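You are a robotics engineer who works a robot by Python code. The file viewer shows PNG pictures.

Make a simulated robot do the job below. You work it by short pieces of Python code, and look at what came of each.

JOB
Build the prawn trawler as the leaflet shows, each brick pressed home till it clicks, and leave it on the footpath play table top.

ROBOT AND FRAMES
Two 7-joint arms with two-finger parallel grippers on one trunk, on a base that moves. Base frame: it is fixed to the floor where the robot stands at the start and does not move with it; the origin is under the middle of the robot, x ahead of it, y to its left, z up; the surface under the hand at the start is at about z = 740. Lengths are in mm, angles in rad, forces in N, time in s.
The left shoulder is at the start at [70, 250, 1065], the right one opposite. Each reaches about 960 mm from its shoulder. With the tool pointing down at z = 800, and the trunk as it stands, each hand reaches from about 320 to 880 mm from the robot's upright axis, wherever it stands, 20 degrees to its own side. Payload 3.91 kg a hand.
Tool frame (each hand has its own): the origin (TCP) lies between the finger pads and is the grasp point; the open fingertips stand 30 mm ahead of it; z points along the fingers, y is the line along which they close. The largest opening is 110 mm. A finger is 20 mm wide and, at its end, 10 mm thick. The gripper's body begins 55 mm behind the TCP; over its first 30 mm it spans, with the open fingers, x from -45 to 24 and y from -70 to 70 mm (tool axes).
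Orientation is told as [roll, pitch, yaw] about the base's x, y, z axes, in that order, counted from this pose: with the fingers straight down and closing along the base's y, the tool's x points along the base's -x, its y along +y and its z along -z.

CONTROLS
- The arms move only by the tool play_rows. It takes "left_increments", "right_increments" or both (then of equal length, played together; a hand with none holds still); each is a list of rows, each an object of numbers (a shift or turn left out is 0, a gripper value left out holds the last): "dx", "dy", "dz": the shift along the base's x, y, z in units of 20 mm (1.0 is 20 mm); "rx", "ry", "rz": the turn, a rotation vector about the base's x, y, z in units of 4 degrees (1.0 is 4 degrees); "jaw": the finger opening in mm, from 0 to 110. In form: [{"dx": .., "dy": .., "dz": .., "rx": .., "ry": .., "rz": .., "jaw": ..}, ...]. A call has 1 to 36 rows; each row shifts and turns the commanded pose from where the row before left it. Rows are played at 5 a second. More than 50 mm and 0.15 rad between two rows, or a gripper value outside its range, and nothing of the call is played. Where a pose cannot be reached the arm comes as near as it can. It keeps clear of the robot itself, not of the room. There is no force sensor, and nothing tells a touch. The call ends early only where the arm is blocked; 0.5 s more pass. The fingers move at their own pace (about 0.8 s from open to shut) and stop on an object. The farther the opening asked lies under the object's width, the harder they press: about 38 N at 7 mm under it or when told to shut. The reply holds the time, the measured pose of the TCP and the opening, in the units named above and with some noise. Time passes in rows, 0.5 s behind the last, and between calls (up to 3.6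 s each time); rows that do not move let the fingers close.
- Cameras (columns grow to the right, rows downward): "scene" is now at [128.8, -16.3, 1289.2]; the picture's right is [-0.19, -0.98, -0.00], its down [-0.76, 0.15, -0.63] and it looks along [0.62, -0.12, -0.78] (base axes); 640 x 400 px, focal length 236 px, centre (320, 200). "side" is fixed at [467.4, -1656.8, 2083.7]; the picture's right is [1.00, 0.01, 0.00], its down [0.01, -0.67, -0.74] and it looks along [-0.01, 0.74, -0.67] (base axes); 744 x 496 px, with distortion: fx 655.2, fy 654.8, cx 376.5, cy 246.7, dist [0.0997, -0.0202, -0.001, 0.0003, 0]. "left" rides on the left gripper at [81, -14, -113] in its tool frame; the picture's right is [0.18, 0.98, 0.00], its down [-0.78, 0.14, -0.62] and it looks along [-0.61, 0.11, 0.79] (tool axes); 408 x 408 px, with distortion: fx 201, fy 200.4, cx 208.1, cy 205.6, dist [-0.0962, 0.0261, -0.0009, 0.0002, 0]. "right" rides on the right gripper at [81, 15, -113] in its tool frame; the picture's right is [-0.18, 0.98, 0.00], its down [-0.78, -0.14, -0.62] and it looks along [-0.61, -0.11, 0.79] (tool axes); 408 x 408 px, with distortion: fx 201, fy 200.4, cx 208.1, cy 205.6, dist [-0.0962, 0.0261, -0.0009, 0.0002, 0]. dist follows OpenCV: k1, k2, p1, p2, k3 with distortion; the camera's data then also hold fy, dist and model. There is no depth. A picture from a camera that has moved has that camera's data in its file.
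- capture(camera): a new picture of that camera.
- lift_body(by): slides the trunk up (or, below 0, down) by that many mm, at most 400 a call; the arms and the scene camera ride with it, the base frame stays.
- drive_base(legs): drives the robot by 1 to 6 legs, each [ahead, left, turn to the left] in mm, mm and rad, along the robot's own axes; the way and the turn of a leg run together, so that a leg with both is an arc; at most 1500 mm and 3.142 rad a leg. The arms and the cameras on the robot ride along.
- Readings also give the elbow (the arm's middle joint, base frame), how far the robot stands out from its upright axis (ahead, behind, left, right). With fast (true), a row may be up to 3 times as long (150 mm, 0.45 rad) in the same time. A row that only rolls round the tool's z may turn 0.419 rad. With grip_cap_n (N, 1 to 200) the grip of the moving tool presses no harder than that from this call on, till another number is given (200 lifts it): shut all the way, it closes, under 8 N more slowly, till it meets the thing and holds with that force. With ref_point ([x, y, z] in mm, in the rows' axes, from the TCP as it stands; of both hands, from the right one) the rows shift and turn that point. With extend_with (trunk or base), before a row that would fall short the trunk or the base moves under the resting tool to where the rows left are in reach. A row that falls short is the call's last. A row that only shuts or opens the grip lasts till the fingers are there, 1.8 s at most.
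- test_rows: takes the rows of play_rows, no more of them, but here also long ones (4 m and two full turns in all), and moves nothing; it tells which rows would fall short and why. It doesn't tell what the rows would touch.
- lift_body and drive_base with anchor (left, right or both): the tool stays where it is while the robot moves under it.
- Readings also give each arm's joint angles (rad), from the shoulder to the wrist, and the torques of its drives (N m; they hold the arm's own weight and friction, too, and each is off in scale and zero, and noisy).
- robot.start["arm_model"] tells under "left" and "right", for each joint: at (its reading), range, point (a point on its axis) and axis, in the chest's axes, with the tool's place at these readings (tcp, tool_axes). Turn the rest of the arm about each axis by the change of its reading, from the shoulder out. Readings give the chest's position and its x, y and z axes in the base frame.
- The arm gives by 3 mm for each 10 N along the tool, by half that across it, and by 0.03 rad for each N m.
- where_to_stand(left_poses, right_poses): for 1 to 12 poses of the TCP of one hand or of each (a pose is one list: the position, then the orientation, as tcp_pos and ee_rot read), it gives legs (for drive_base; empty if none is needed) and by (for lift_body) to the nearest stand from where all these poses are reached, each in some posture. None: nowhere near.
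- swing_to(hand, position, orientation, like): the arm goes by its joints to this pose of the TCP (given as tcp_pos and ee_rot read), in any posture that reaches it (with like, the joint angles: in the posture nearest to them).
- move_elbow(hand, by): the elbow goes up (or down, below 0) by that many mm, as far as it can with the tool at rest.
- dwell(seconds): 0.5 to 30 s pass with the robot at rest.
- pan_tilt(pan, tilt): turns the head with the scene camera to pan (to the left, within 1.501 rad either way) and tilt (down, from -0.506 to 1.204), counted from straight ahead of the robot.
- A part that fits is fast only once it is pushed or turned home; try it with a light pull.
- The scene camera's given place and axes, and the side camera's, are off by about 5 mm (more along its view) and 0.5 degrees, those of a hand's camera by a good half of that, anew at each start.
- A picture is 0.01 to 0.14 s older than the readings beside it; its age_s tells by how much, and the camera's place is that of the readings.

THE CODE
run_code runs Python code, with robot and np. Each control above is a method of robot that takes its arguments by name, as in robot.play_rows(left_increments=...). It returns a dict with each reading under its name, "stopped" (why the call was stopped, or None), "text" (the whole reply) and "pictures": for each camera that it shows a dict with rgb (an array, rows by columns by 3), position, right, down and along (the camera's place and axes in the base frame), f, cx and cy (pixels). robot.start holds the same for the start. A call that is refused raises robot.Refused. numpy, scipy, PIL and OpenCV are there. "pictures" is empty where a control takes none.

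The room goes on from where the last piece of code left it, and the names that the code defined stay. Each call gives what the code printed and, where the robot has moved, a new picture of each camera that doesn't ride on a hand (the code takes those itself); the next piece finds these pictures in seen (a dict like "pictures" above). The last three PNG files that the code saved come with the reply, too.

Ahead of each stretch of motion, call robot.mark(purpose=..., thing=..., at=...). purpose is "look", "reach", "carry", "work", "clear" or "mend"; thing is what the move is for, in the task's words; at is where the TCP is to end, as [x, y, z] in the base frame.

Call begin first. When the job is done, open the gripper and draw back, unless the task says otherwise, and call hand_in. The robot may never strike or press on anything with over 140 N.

Request:
begin()

```text
The code runs in /workdir/runs/start0.
clock: 0.0
left_tcp_pos: [627.9, -26.0, 1080.6]
left_ee_rot: [0.002, 0.001, 0.0]
left_width: 109.9
left_joint angles: [1.672, 0.099, -1.15, 1.225, 1.518, -2.011, 1.136]
left_joint torques: [26.51, 1.51, 9.1, 1.0, -0.15, -0.23, -0.12]
left_elbow: [469.0, 270.7, 1113.5]
right_tcp_pos: [327.1, -425.8, 1032.4]
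right_ee_rot: [0.002, 0.001, 0.002]
right_width: 109.8
right_joint angles: [0.456, 2.128, -0.227, 2.314, 2.128, -1.436, 0.511]
right_joint torques: [3.56, 13.16, 6.35, -4.56, 0.15, -0.11, -0.16]
right_elbow: [-4.4, -591.6, 1260.7]
trunk travel left (down, up): [-500.0, 440.0]
robot x, y, heading: [0.8, -1.8, 0.005]
stands out: [681.0, 290.0, 354.0, 680.0]
chest position: [1.8, -2.0, 1065.9]
chest axes: [[1.0, 0.0, -0.0015], [0.0, 1.0, 0.0008], [0.0015, -0.0008, 1.0]]
head pan, tilt: [-0.195, 0.89]
at 0 s; pictures: scene, side
```

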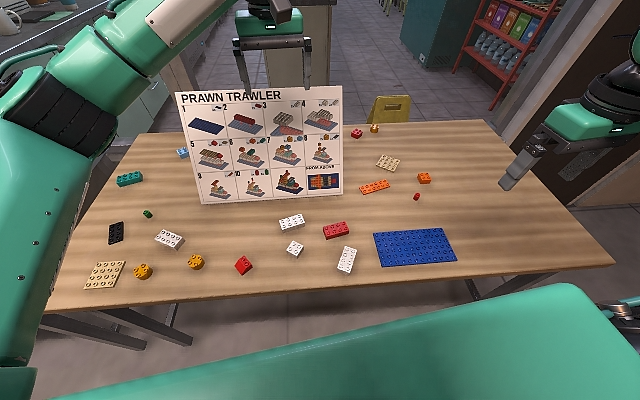

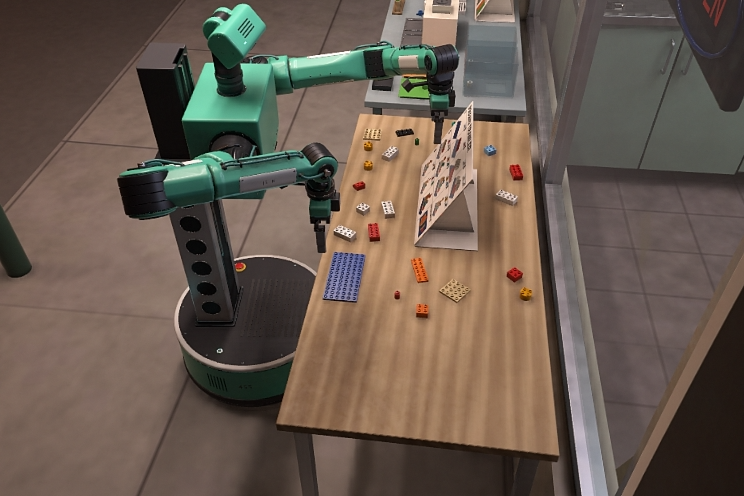

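```python
from PIL import Image
import cv2, os
print(os.getcwd())
print(robot.start.keys())
print(robot.start['arm_model'])
P={}
for c in ['scene','side','left','right']:
    r=robot.capture(camera=c)
    P[c]=r['pictures'][c]
    print(c,{k:v for k,v in P[c].items() if k!='rgb'})
def save(a,name,s=1,box=None):
    im=Image.fromarray(a)
    if box: im=im.crop(box)
    if s!=1: im=im.resize((int(im.width*s),int(im.height*s)),Image.BICUBIC)
    im.save(name)
save(P['scene']['rgb'],'a.png',6,(165,80,355,210))
save(P['left']['rgb'],'b.png',2)
save(P['right']['rgb'],'c.png',2)
print(r['text'])
```

```text
/workdir/runs/start0
dict_keys(['stopped', 'text', 'clock', 'left_tcp_pos', 'left_ee_rot', 'left_width', 'left_joint angles', 'left_joint torques', 'left_elbow', 'right_tcp_pos', 'right_ee_rot', 'right_width', 'right_joint angles', 'right_joint torques', 'right_elbow', 'trunk travel left (down, up)', 'robot x, y, heading', 'stands out', 'chest position', 'chest axes', 'head pan, tilt', 'pictures', 'arm_model'])
{'left': {'at': [1.67185, 0.09913, -1.14947, 1.2254, 1.51896, -2.0101, 1.13621], 'range': [[-1.15192, 2.96706], [-0.40143, 2.56563], [-2.56563, 2.56563], [0.03491, 2.51327], [-2.86234, 2.86234], [-2.00713, 2.00713], [-3.00197, 3.00197]], 'point': [[68.4, 175.3, -1.5], [68.4, 250.9, -1.5], [187.2, 262.8, 10.7], [465.3, 272.3, 47.5], [528.6, 183.2, 97.1], [624.3, -23.3, 204.5], [624.4, -23.3, 149.5]], 'axis': [[0.0, -1.0, 0.0008], [-0.1024, 0.0008, 0.9947], [-0.9899, -0.099, -0.1018], [0.1337, -0.4077, -0.9033], [-0.3803, 0.8206, -0.4267], [-0.907, -0.4211, -0.0016], [-0.0021, 0.0007, 1.0]], 'slides': [False, False, False, False, False, False, False], 'tcp': [624.7, -23.4, 14.5], 'tool_axes': [[-1.0, -0.0001, -0.0021], [-0.0001, 1.0, -0.0007], [0.0021, -0.0007, -1.0]]},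 'right': {'at': [0.45483, 2.12825, -0.22777, 2.31343, 2.12738, -1.43693, 0.51138], 'range': [[-1.15192, 2.96706], [-0.40143, 2.56563], [-2.56563, 2.56563], [0.03491, 2.51327], [-2.86234, 2.86234], [-2.00713, 2.00713], [-3.00197, 3.00197]], 'point': [[68.4, -173.5, -1.2], [68.4, -249.1, -1.1], [40.4, -350.9, 55.9], [-5.7, -590.8, 194.3], [106.1, -547.4, 189.1], [323.5, -425.2, 155.9], [323.6, -425.2, 100.9]], 'axis': [[0.0, -1.0, 0.0008], [-0.8977, -0.0004, -0.4407], [-0.2332, -0.8482, 0.4756], [-0.1616, 0.5161, 0.8411], [0.8641, 0.4858, -0.132], [0.4902, -0.8716, 0.001], [0.0018, -0.0001, -1.0]], 'slides': [False, False, False, False, False, False, False], 'tcp': [323.9, -425.2, -34.1], 'tool_axes': [[-1.0, -0.0009, -0.0018], [-0.0009, 1.0, -0.0001], [0.0018, -0.0001, -1.0]]}}
scene {'position': array([ 128.8,  -16.3, 1289.2]), 'right': array([-1.946e-01, -9.809e-01, -5.000e-04]), 'down': array([-0.7636,  0.1518, -0.6276]), 'along': array([ 0.6157, -0.1218, -0.7785]), 'f': 236.1, 'cx': 320.0, 'cy': 200.0, 'age_s': 0.039}
side {'position': array([  467.4, -1656.8,  2083.7]), 'right': array([1.    , 0.0084, 0.    ]), 'down': array([ 0.0056, -0.6719, -0.7406]), 'along': array([-0.0062,  0.7406, -0.6719]), 'f': 655.2, 'cx': 376.5, 'cy': 246.7, 'fy': 654.8, 'dist': array([ 0.0997, -0.0202, -0.001 ,  0.0003,  0.    ]), 'model': 'radial', 'age_s': 0.035}
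left {'position': array([ 547.6,  -40. , 1193.5]), 'right': array([-0.1791,  0.9839,  0.001 ]), 'down': array([0.7755, 0.1405, 0.6155]), 'along': array([ 0.6054,  0.1111, -0.7882]), 'f': 201.0, 'cx': 208.1, 'cy': 205.6, 'fy': 200.4, 'dist': array([-0.0962,  0.0261, -0.0009,  0.0002,  0.    ]), 'model': 'radial', 'age_s': 0.033}
right {'position': array([ 246.6, -411.3, 1144.1]), 'right': array([1.772e-01, 9.842e-01, 9.000e-04]), 'down': array([ 0.7771, -0.1405,  0.6134]), 'along': array([ 0.6039, -0.108 , -0.7897]), 'f': 201.0, 'cx': 208.1, 'cy': 205.6, 'fy': 200.4, 'dist': array([-0.0962,  0.0261, -0.0009,  0.0002,  0.    ]), 'model': 'radial', 'age_s': 0.053}
taken
at 0 s; pictures: a.png, b.png, c.png
```

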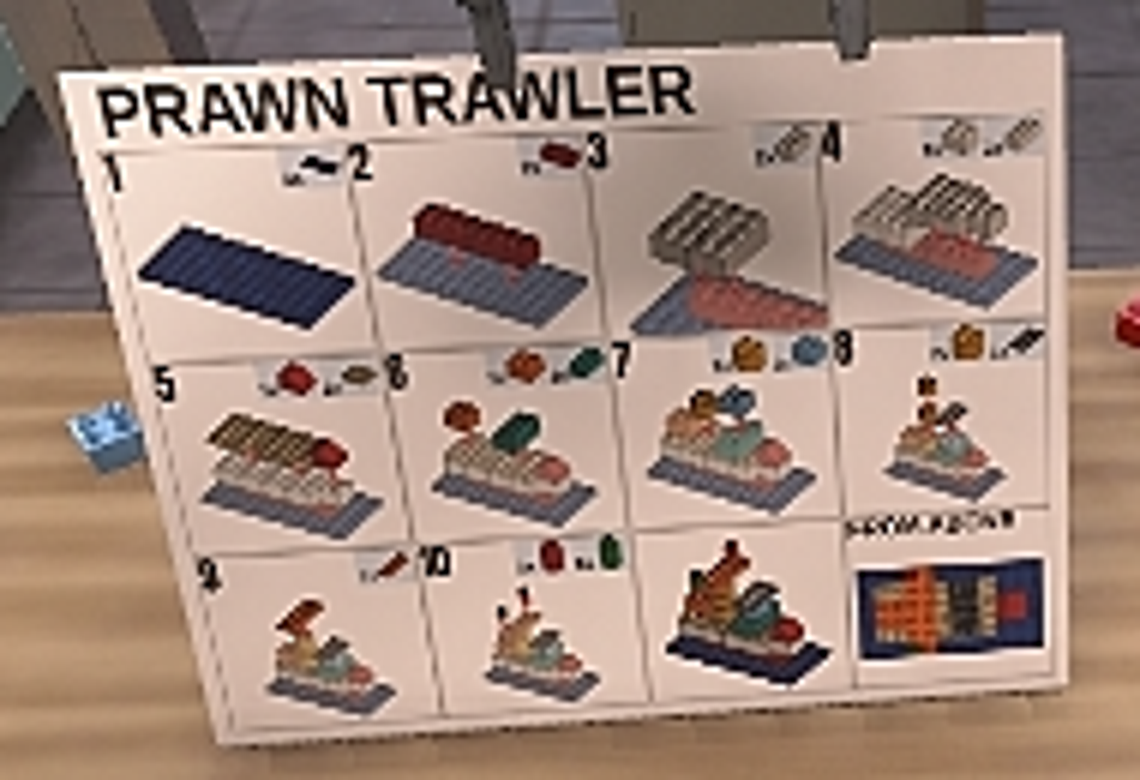

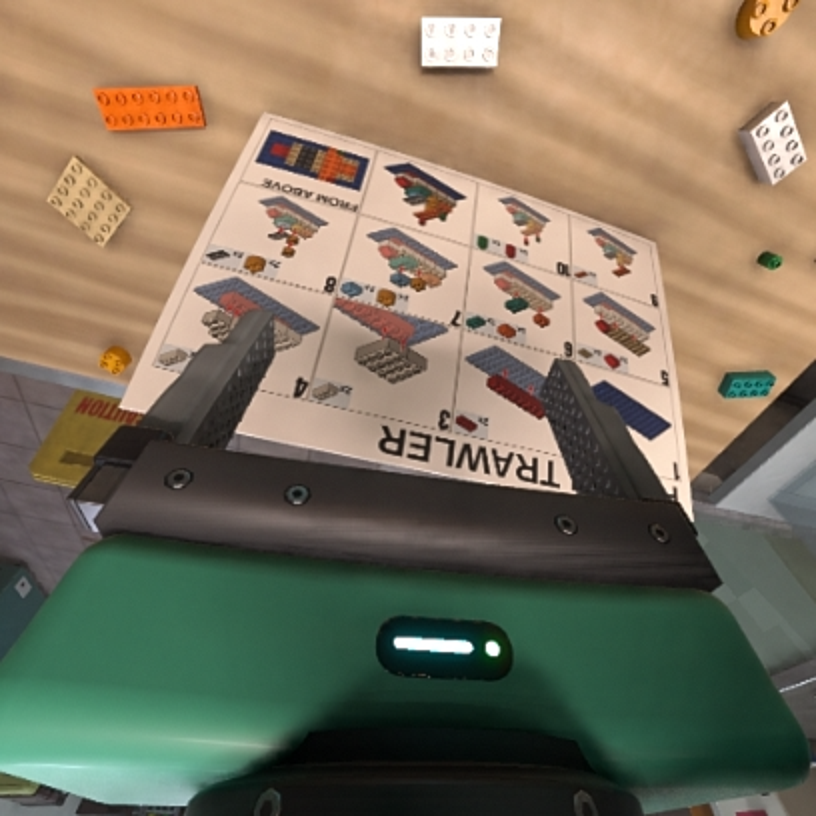

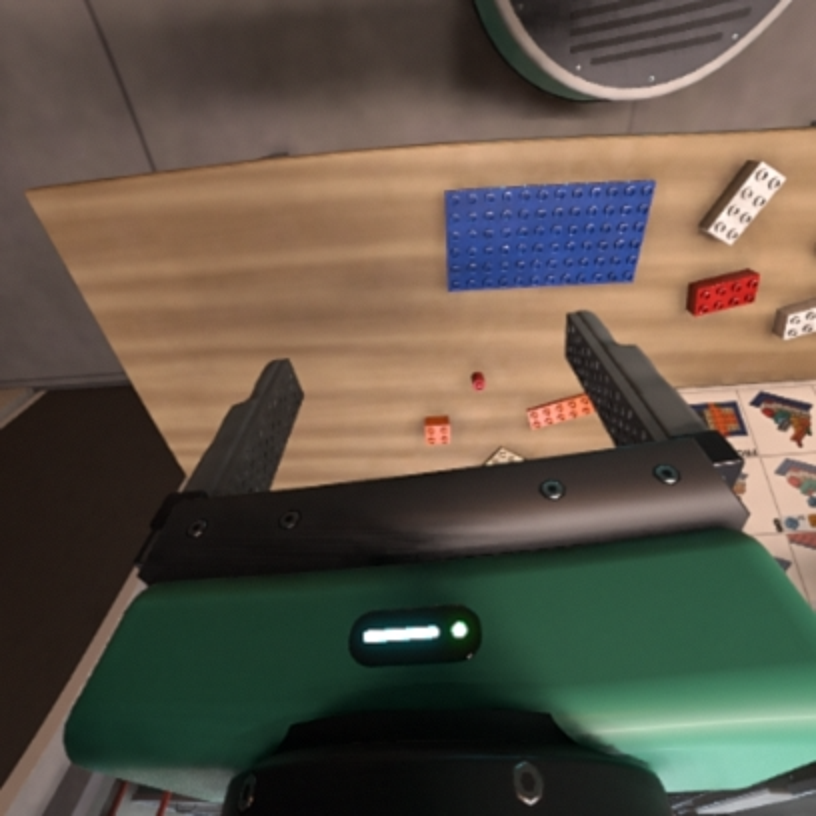

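```python
def camK(p):
    K=np.array([[p['f'],0,p['cx']],[0,p.get('fy',p['f']),p['cy']],[0,0,1.]])
    d=np.array(p.get('dist',np.zeros(5)),float)
    R=np.array([p['right'],p['down'],p['along']],float)
    u,s,vt=np.linalg.svd(R); R=u@vt
    return K,d,R,np.array(p['position'],float)
def proj(p,X):
    K,d,R,C=camK(p)
    X=np.asarray(X,float); sh=X.shape[:-1]
    Y=(X.reshape(-1,3)-C)@R.T
    x=Y[:,0]/Y[:,2]; y=Y[:,1]/Y[:,2]
    r2=x*x+y*y; k=1+d[0]*r2+d[1]*r2*r2+d[4]*r2**3
    xd=x*k+2*d[2]*x*y+d[3]*(r2+2*x*x); yd=y*k+d[2]*(r2+2*y*y)+2*d[3]*x*y
    uv=np.stack([K[0,0]*xd+K[0,2],K[1,1]*yd+K[1,2]],-1)
    uv[Y[:,2]<=0]=-1e4
    return uv.reshape(sh+(2,))
def ray(p,uv):
    K,d,R,C=camK(p)
    uv=np.asarray(uv,float).reshape(-1,1,2)
    n=cv2.undistortPointsIter(uv,K,d,None,None,(3,100,1e-9)).reshape(-1,2)
    v=np.c_[n,np.ones(len(n))]@R
    return C,v/np.linalg.norm(v,axis=1,keepdims=True)
def onz(p,uv,z):
    C,v=ray(p,uv)
    return C+v*((z-C[2])/v[:,2])[:,None]
def tri(obs):
    A=np.zeros((3,3));b=np.zeros(3)
    for p,uv in obs:
        C,v=ray(p,uv);v=v[0];M=np.eye(3)-np.outer(v,v);A+=M;b+=M@C
    return np.linalg.solve(A,b)
def avg(cam,n=6):
    ps=[robot.capture(camera=cam)['pictures'][cam] for i in range(n)]
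    p=dict(ps[-1]); p['rgb']=np.clip(np.mean([q['rgb'].astype(float) for q in ps],0)+.5,0,255).astype(np.uint8)
    for k in ['position','right','down','along']: p[k]=np.mean([q[k] for q in ps],0)
    return p
def warp(p,O,U,V,w,h,s):
    # plane picture: pixel (i,j) -> O+U*j/s+V*i/s
    jj,ii=np.meshgrid(np.arange(int(w*s)),np.arange(int(h*s)))
    X=np.asarray(O,float)+jj[...,None]/s*np.asarray(U,float)+ii[...,None]/s*np.asarray(V,float)
    uv=proj(p,X).astype(np.float32)
    return cv2.remap(p['rgb'],uv[...,0],uv[...,1],cv2.INTER_CUBIC)
S0={c:avg(c) for c in ['scene','side','left','right']}
save(S0['scene']['rgb'],'a.png',2.8,(60,100,500,320))
save(S0['side']['rgb'],'b.png',5,(310,100,560,330))
save(S0['left']['rgb'][::-1,::-1].copy(),'c.png',5,(50,150,360,370))
```

```text
at 0 s; pictures: a.png, b.png, c.png
```

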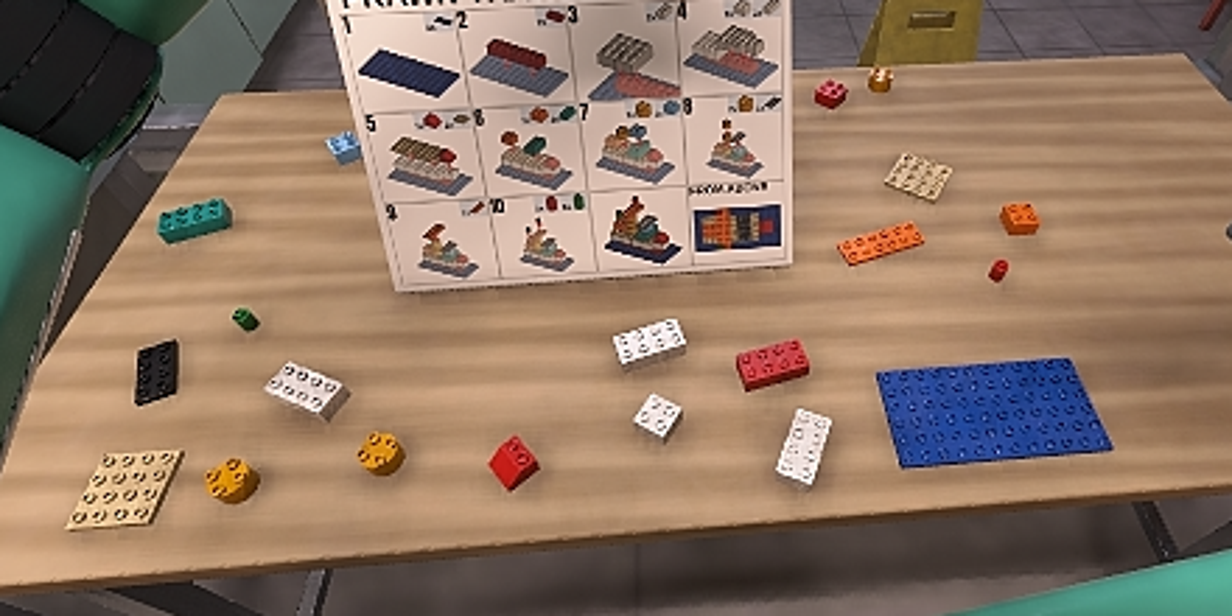

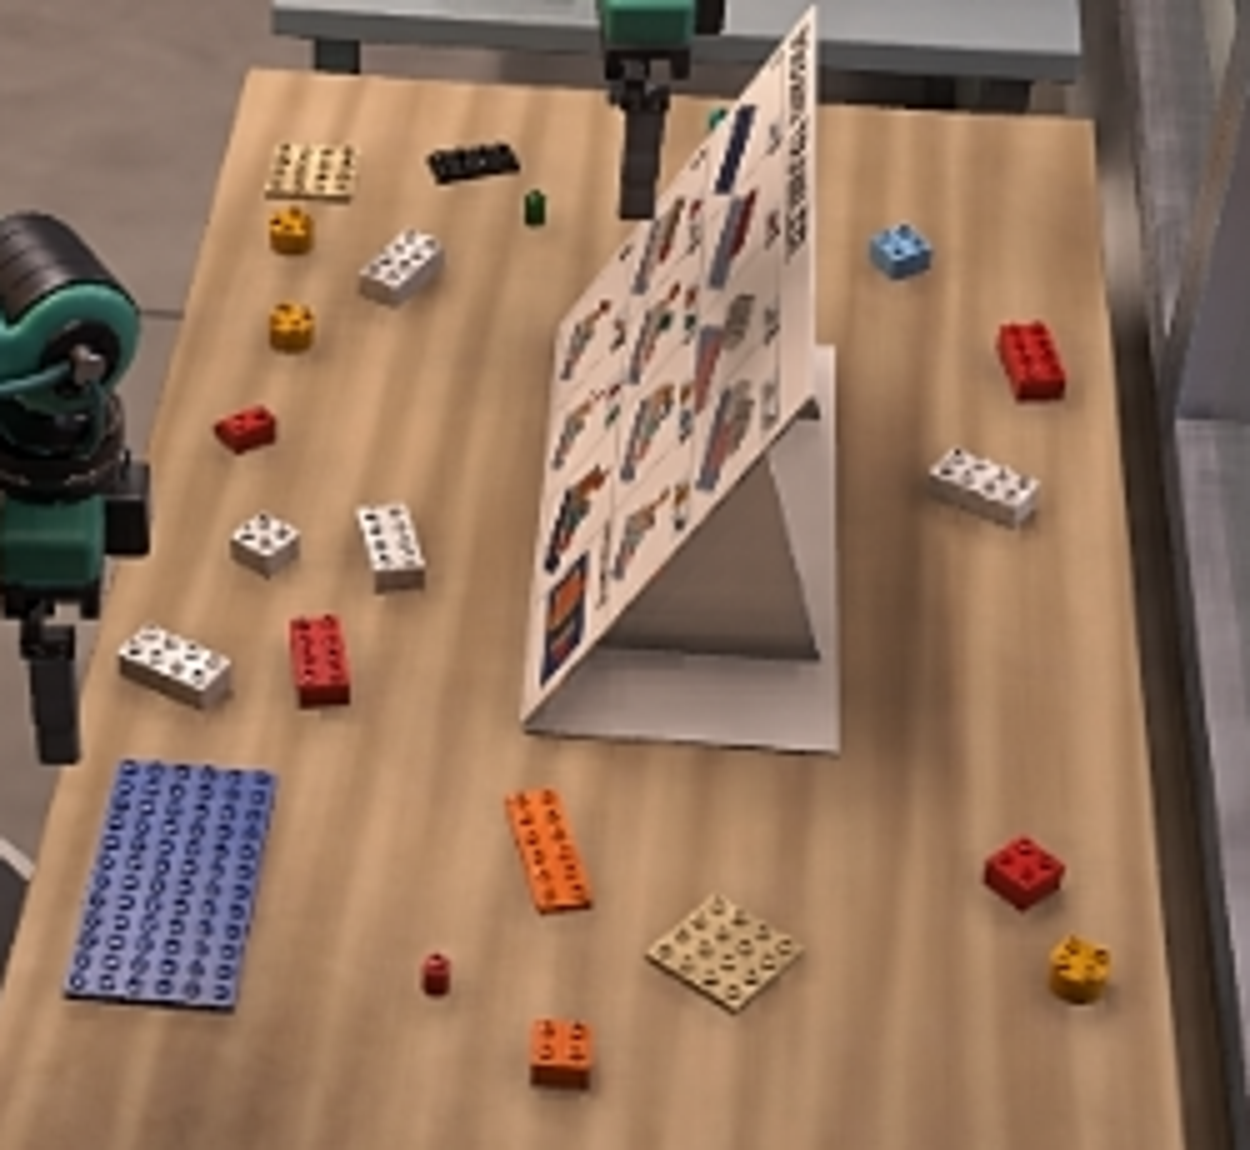

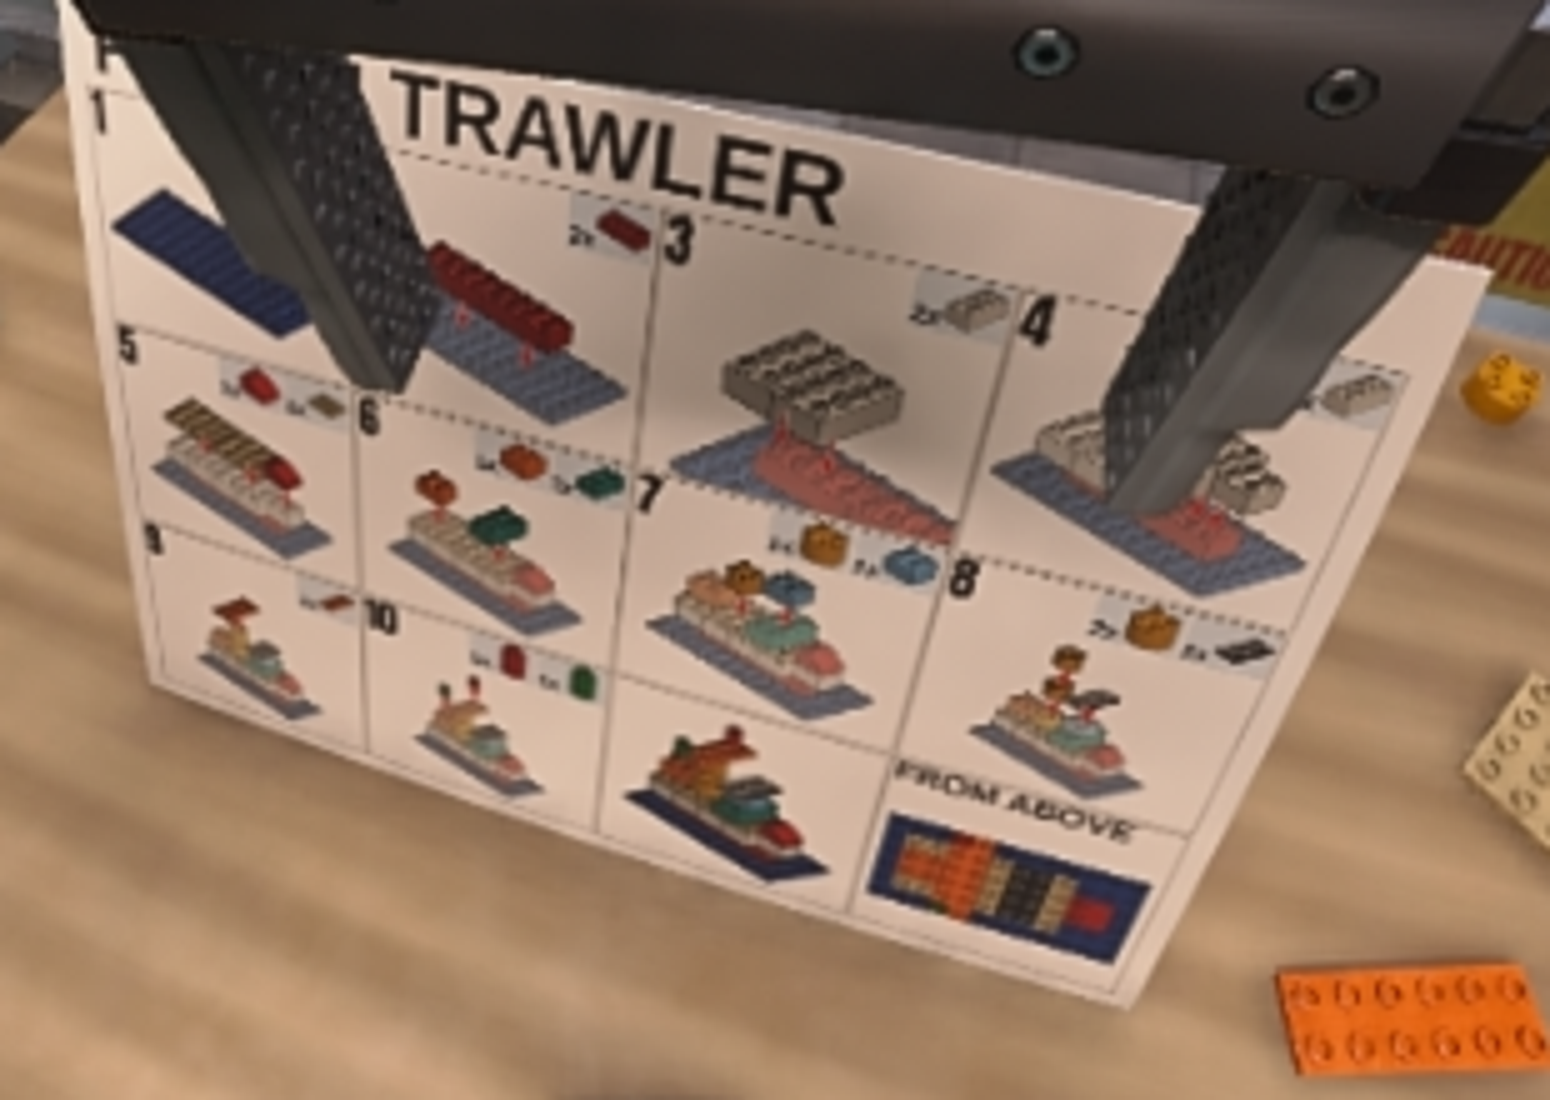

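```python
sc,sd,lf,rt=[S0[c] for c in ['scene','side','left','right']]
def s6(x,y): return (165+x/6-.5,80+y/6-.5)
def s28(x,y): return (60+x/2.8-.5,100+y/2.8-.5)
def sd5(x,y): return (310+x/5-.5,100+y/5-.5)
def lf5(x,y): return (407-(50+x/5-.5),407-(150+y/5-.5))
TL=tri([(sc,s6(57,72)),(sd,sd5(815,6))])
TR=tri([(sc,s6(1062,34)),(sd,sd5(812,395)),(lf,lf5(1492,270))])
BL=tri([(sc,s6(220,745)),(sd,sd5(558,327)),(lf,lf5(150,685))])
BR=tri([(sc,s6(1068,682)),(sd,sd5(521,720)),(lf,lf5(1131,1007))])
print(TL,TR,BL,BR)
for a,b in [((877,372),(273,770)),((1071,358),(236,1008)),((1112,449),(66,995)),((900,466),(118,760))]:
    print(tri([(sc,s28(*a)),(sd,sd5(*b))]))
def topv(p,z,x0=250,x1=950,y0=-650,y1=600,s=1.2):
    im=warp(p,[x1,y1,z],[0,-1,0],[-1,0,0],y1-y0,x1-x0,s).copy()
    return im
def grid(im,x1,y1,s,step=100):
    h,w=im.shape[:2]
    for x in range(-2000,2000,step):
        r=int(round((x1-x)*s))
        if 0<=r<h: cv2.line(im,(0,r),(w,r),(0,255,255),1); cv2.putText(im,str(x),(2,r-2),0,.45,(255,255,0),1)
        c=int(round((y1-x)*s))
        if 0<=c<w: cv2.line(im,(c,0),(c,h),(0,255,255),1); cv2.putText(im,str(x),(c+2,12),0,.45,(255,255,0),1)
    return im
save(grid(topv(sc,755),950,600,1.2),'a.png')
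save(grid(topv(sd,755),950,600,1.2),'b.png')
```

```text
[ 758.63227148  225.03327511 1007.5226679 ] [ 717.09041426 -190.13026991 1006.57567257] [608.46305809 238.09587245 750.99195202] [ 568.41314677 -174.67947361  752.09971043]
[ 419.24266529 -216.21958849  749.70726285]
[ 401.70960767 -407.03921258  744.68304103]
[ 307.60410848 -395.65059236  742.98718176]
[ 326.58439818 -205.57077275  747.63374087]
at 0 s; pictures: a.png, b.png
```

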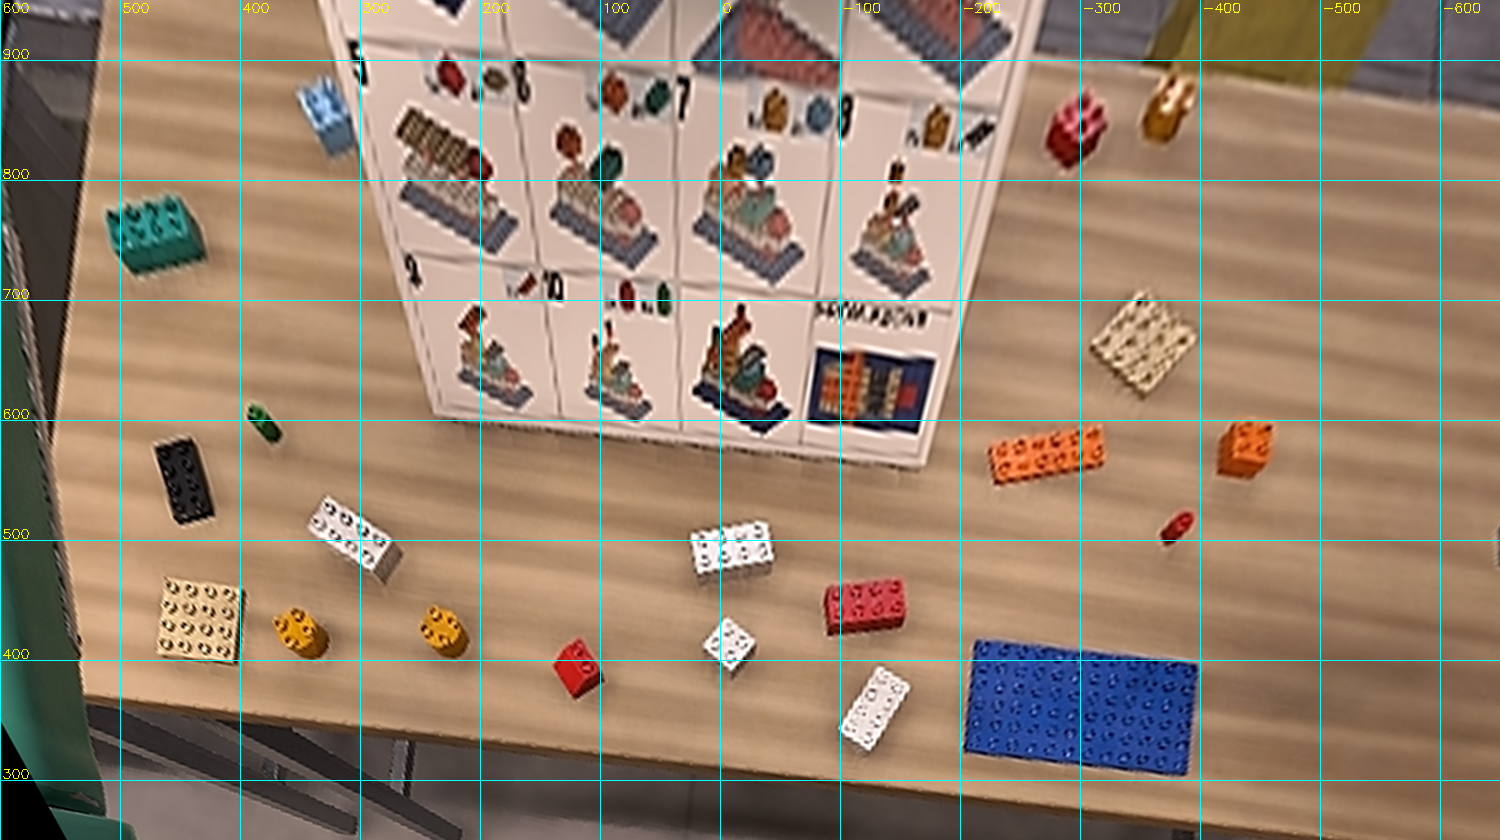

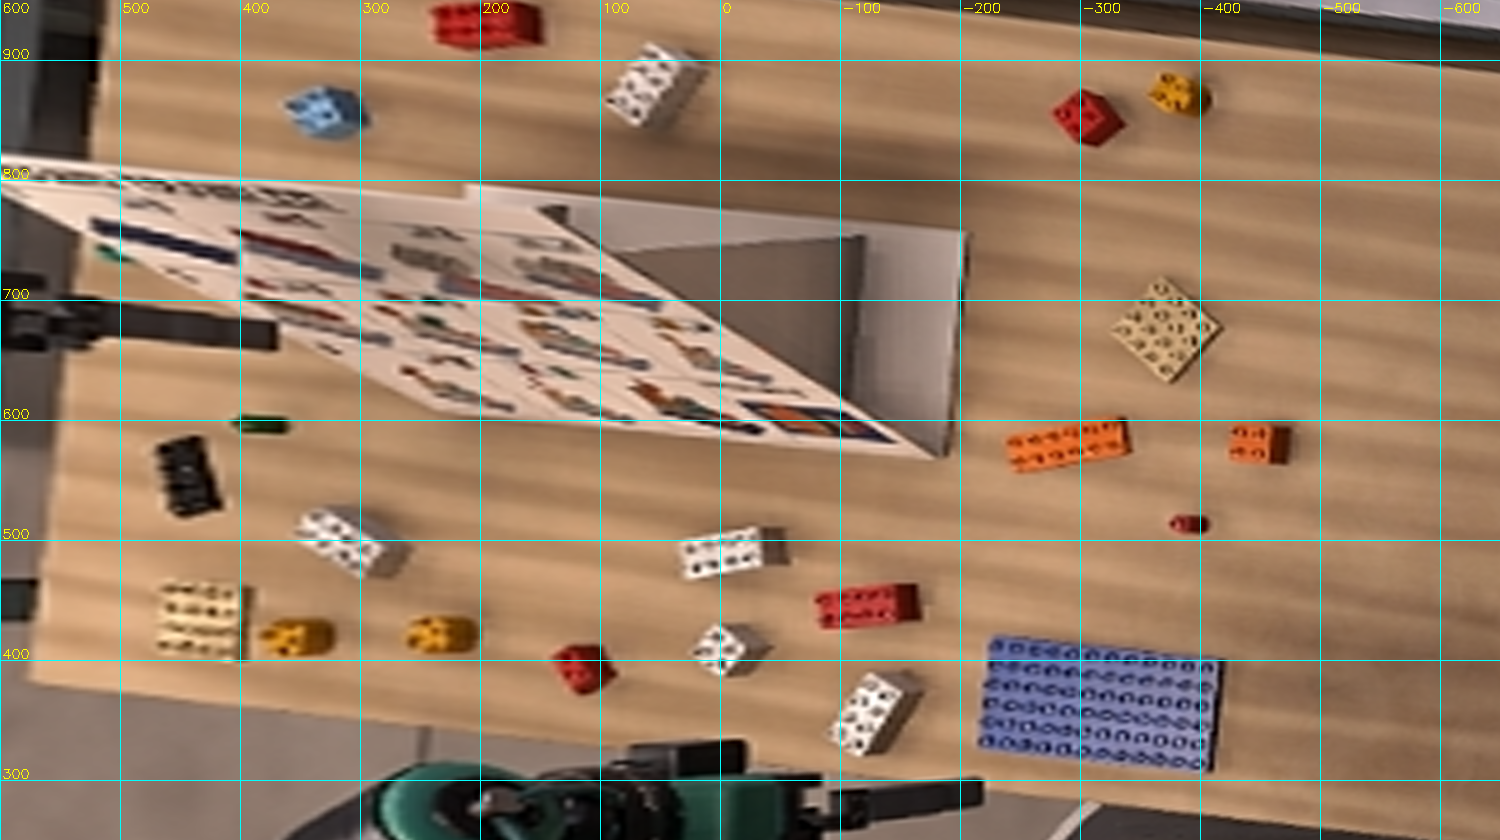

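```python
U=((TR-TL)+(BR-BL))/2; LW=np.linalg.norm(U); U/=LW
V=((BL-TL)+(BR-TR))/2; LH=np.linalg.norm(V); V/=LH
Nl=np.cross(V,U); Nl/=np.linalg.norm(Nl)
LO=(TL+TR+BL+BR)/4-U*LW/2-V*LH/2
print(LW,LH,U,V,Nl,LO)
save(warp(lf,LO-U*5-V*5,U,V,LW+10,LH+10,3.5),'a.png')
save(warp(sc,LO-U*5-V*5,U,V,LW+10,LH+10,3.5),'b.png')
save(sd['rgb'],'c.png',3,(100,0,600,496))
```

```text
415.97477384387645 296.33176413332177 [-9.80729766e-02 -9.95179207e-01  1.93236560e-04] [-0.50424308  0.04811059 -0.86222056] [-0.85805552  0.08465806  0.50653108] [ 758.25928501  224.43622537 1007.00897947]
at 0 s; pictures: a.png, b.png, c.png
```

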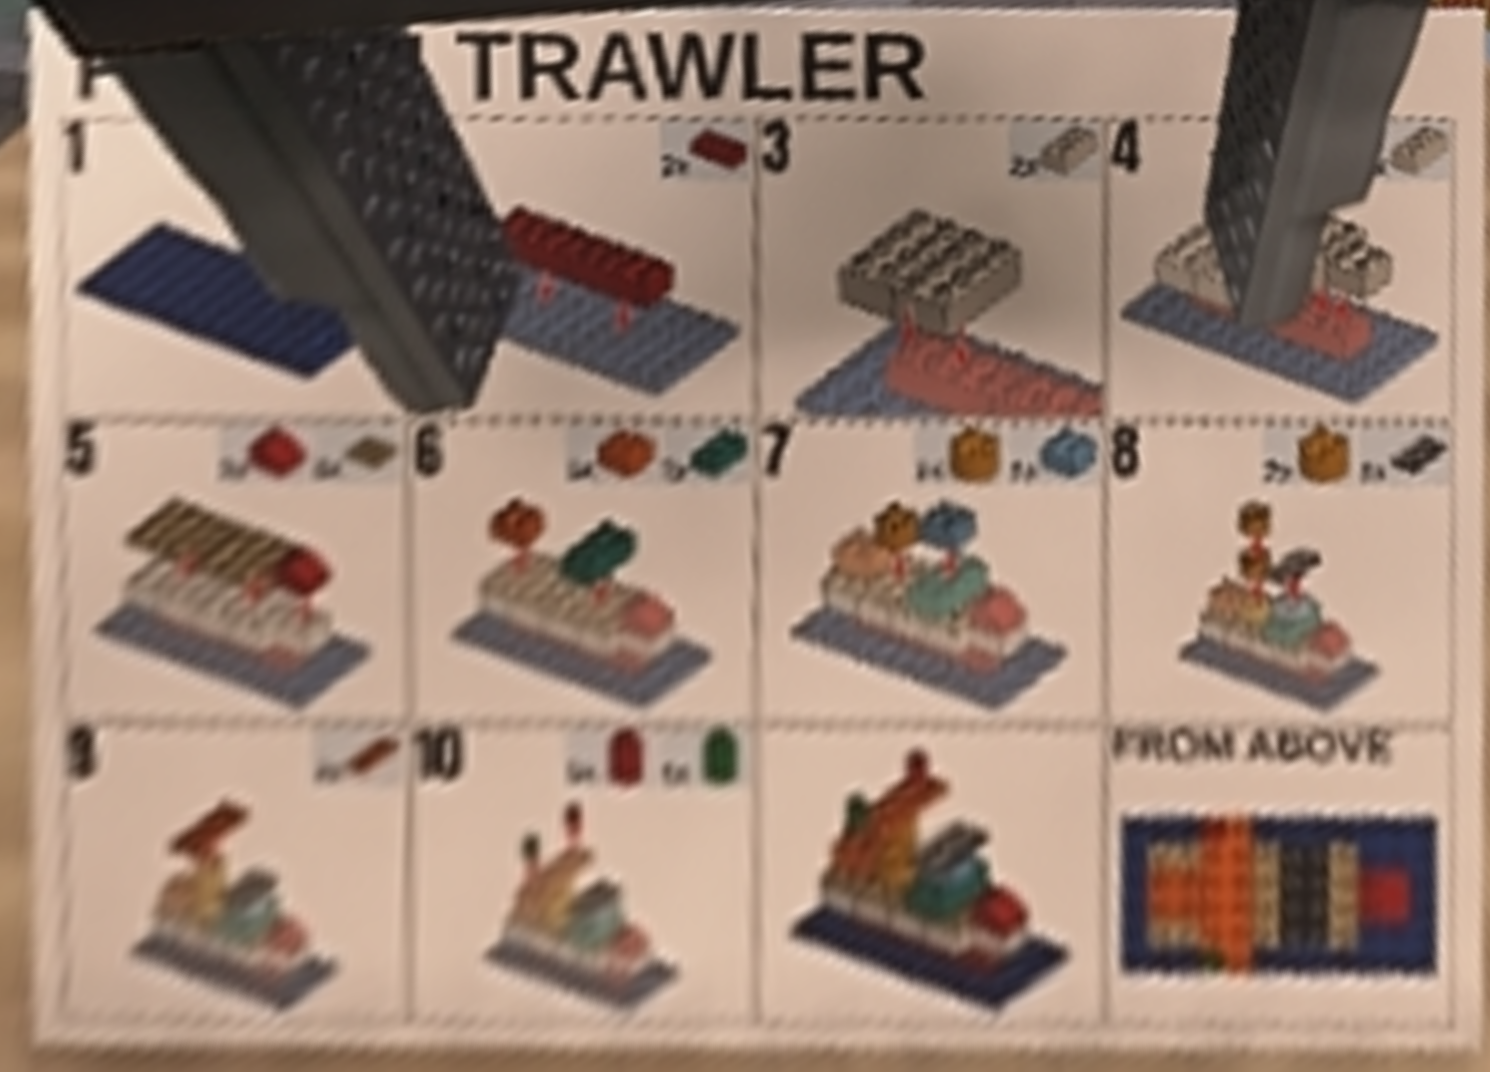

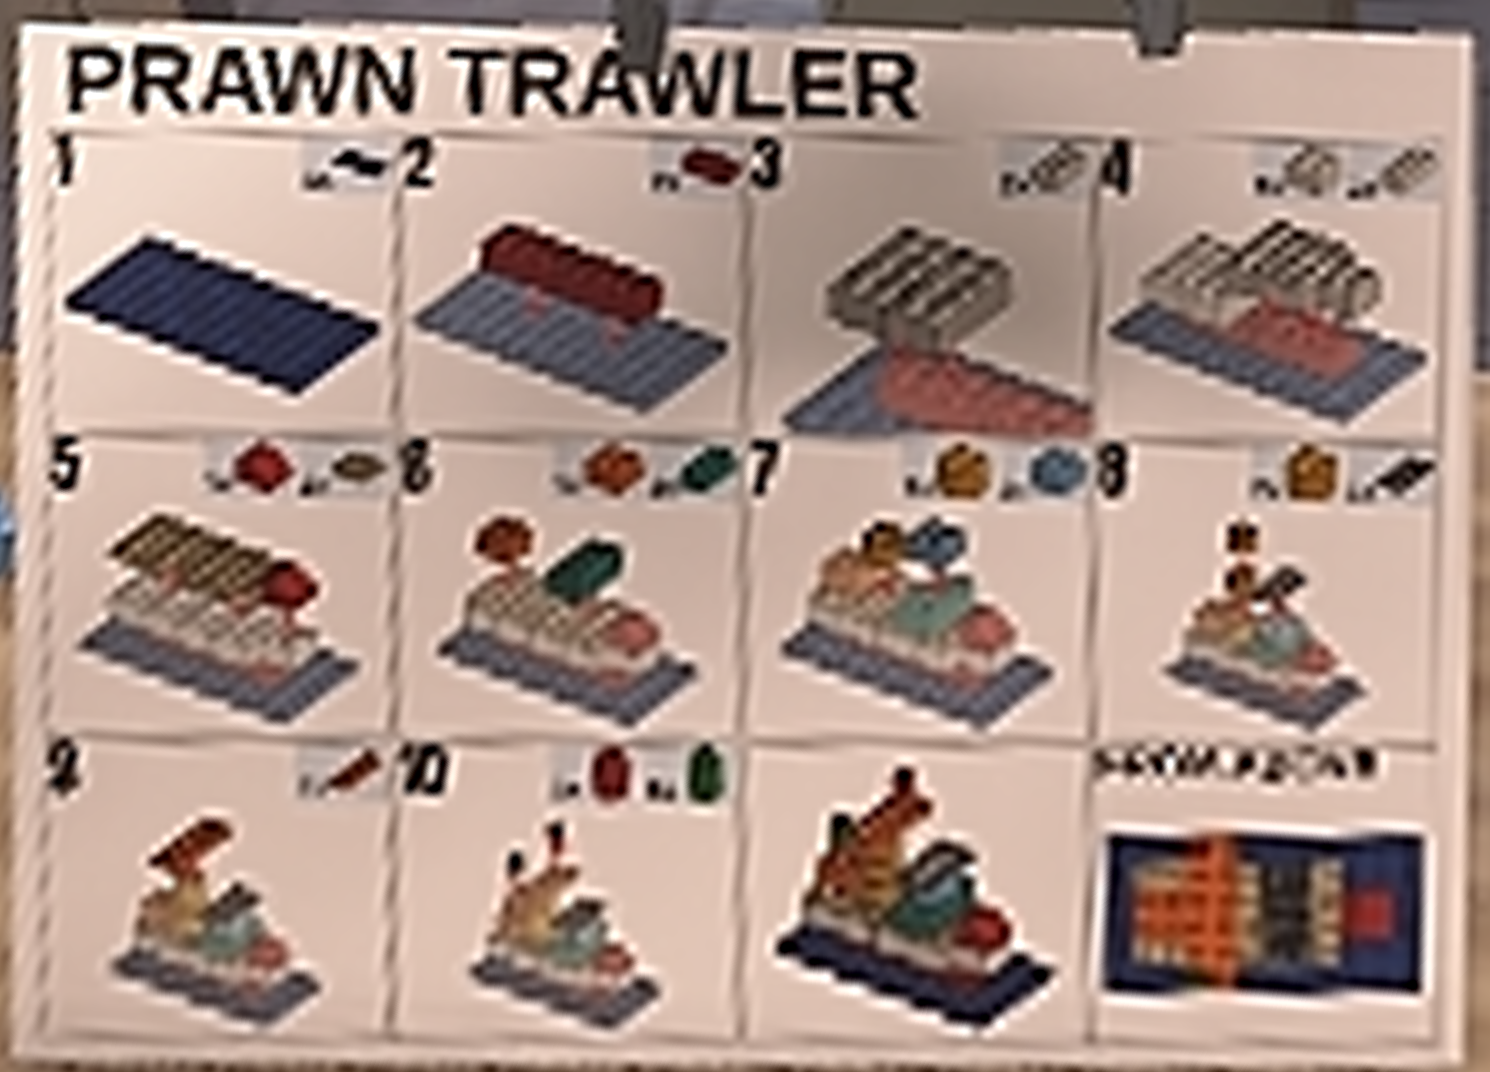

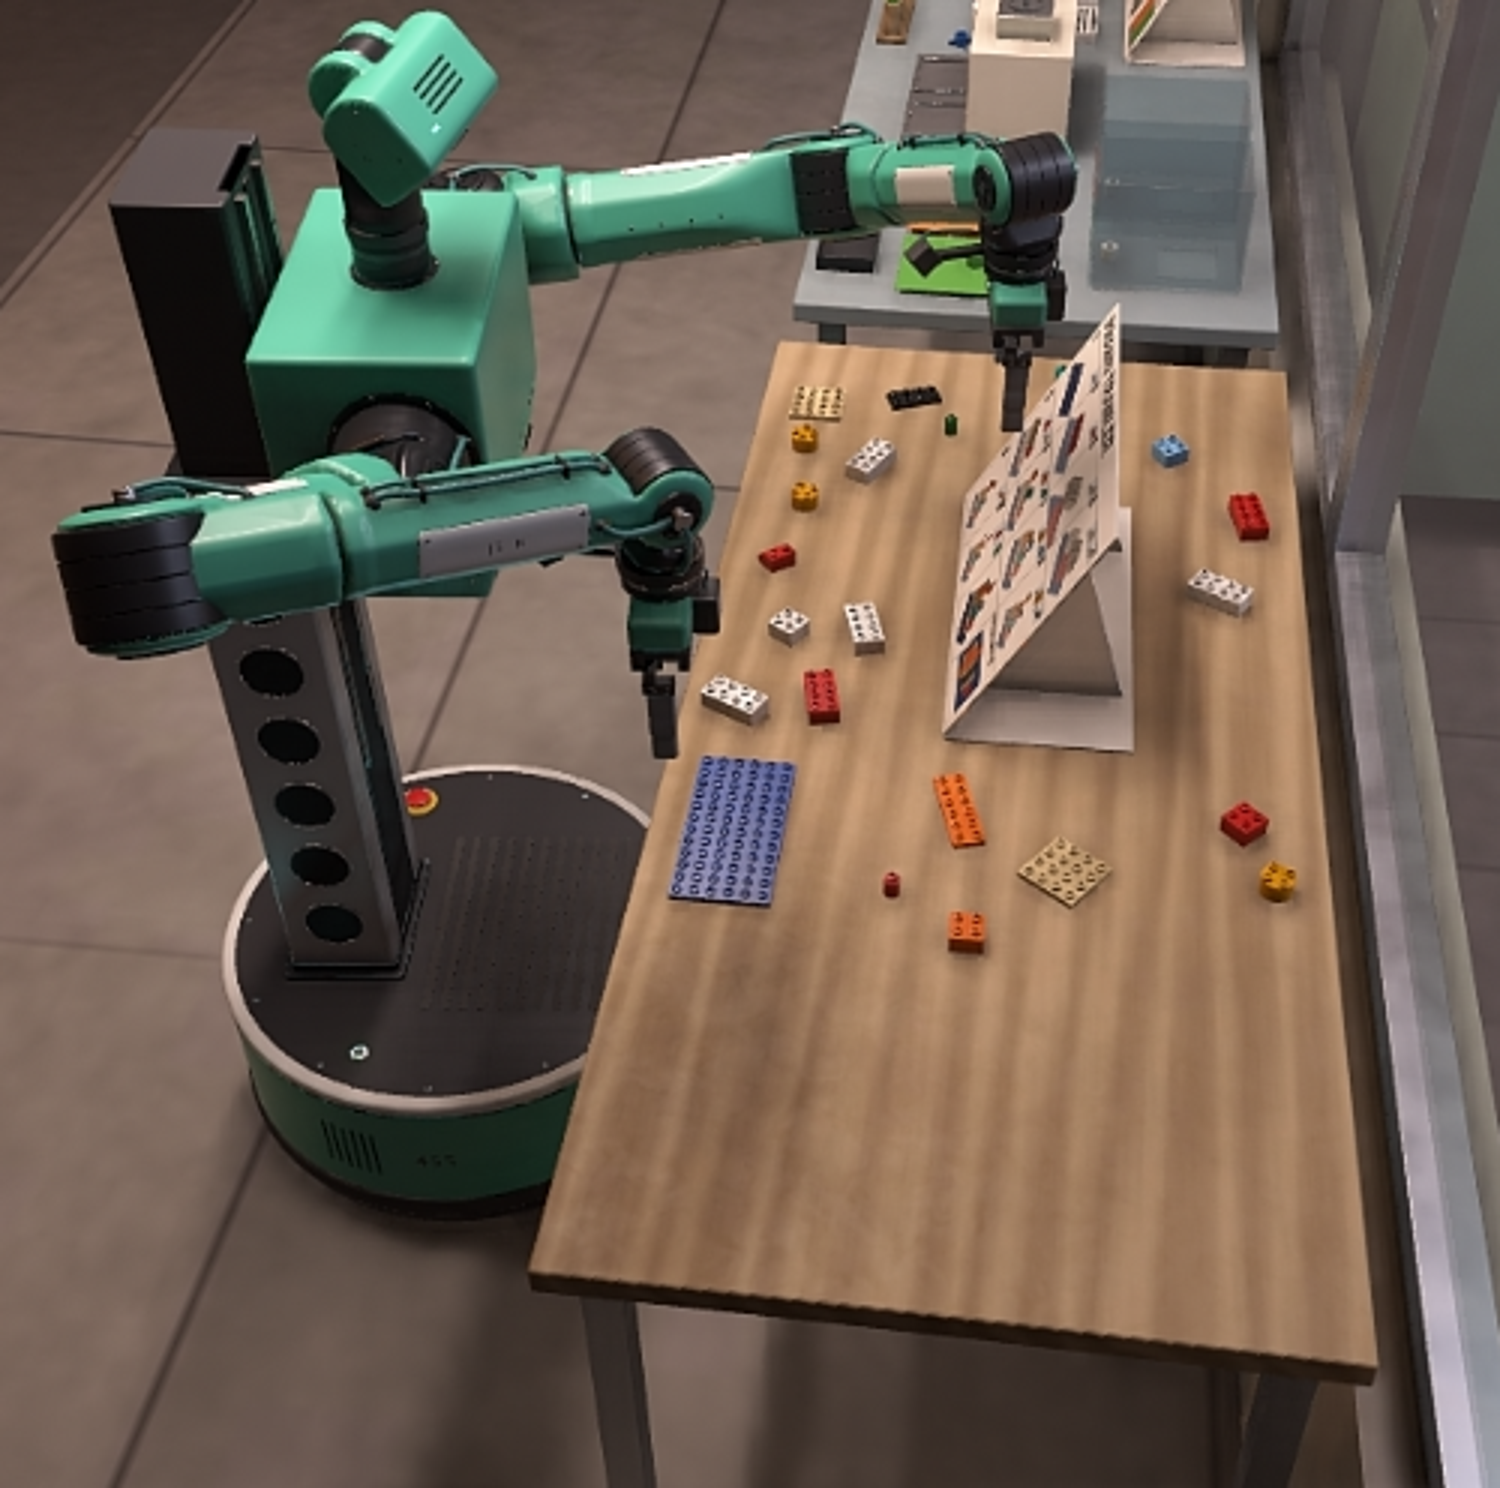

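```python
import time
print(os.cpu_count())
save(sc['rgb'],'a.png',2.4)
print('floor', onz(sc,[(190,340),(60,318),(140,348),(478,298),(172,312)],0))
print('floor30', onz(sc,[(190,340),(60,318),(140,348),(478,298),(172,312)],40))
print('table corners', onz(sd,[(278,425),(558.5,455),(360,114),(528.5,124)],740))
print(robot.where_to_stand(left_poses=[[930,195,778,0,0,0]]))
print(robot.where_to_stand(left_poses=[[880,55,778,0,0,0.9]]))
print(robot.where_to_stand(left_poses=[[365,-305,790,0,0,-1.67],[855,330,778,0,0,0],[750,470,778,0,0,0]]))
print([m for m in dir(robot) if not m.startswith('_')])
try:
    import numba; print('numba')
except Exception as e: print(e)
import scipy; print(scipy.__version__,cv2.__version__)
```

```text
2
floor [[ 431.44474529  553.34993979    0.        ]
 [ 658.29823896 1205.1111065     0.        ]
 [ 442.85731208  777.29915916    0.        ]
 [ 337.81987092 -903.39773306    0.        ]
 [ 578.67236941  660.80832351    0.        ]]
floor30 [[ 422.05458875  535.67541482   40.        ]
 [ 641.86950055 1167.21439206   40.        ]
 [ 433.1130579   752.67616322   40.        ]
 [ 331.33461275 -875.87375748   40.        ]
 [ 564.71418233  639.79968797   40.        ]]
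table corners [[ 230.44701934 -797.03084663  740.        ]
 [ 867.05870954 -865.30987345  740.        ]
 [ 384.01262528  595.65998811  740.        ]
 [1027.1029992   523.58318014  740.        ]]
{'stopped': None, 'text': 'legs: [[300.0, 0.0, 0.0]]\nby: 0.0', 'legs': [[300.0, 0.0, 0.0]], 'by': 0.0, 'pictures': {}}
{'stopped': None, 'text': 'legs: [[225.0, -75.0, 0.0]]\nby: 0.0', 'legs': [[225.0, -75.0, 0.0]], 'by': 0.0, 'pictures': {}}
{'stopped': None, 'text': 'legs: [[150.0, 0.0, 0.0], [0.0, 0.0, -0.262]]\nby: 0.0', 'legs': [[150.0, 0.0, 0.0], [0.0, 0.0, -0.262]], 'by': 0.0, 'pictures': {}}
['Refused', 'start']
No module named 'numba'
1.16.1 4.12.0
at 0 s; pictures: scene, side, a.png
```

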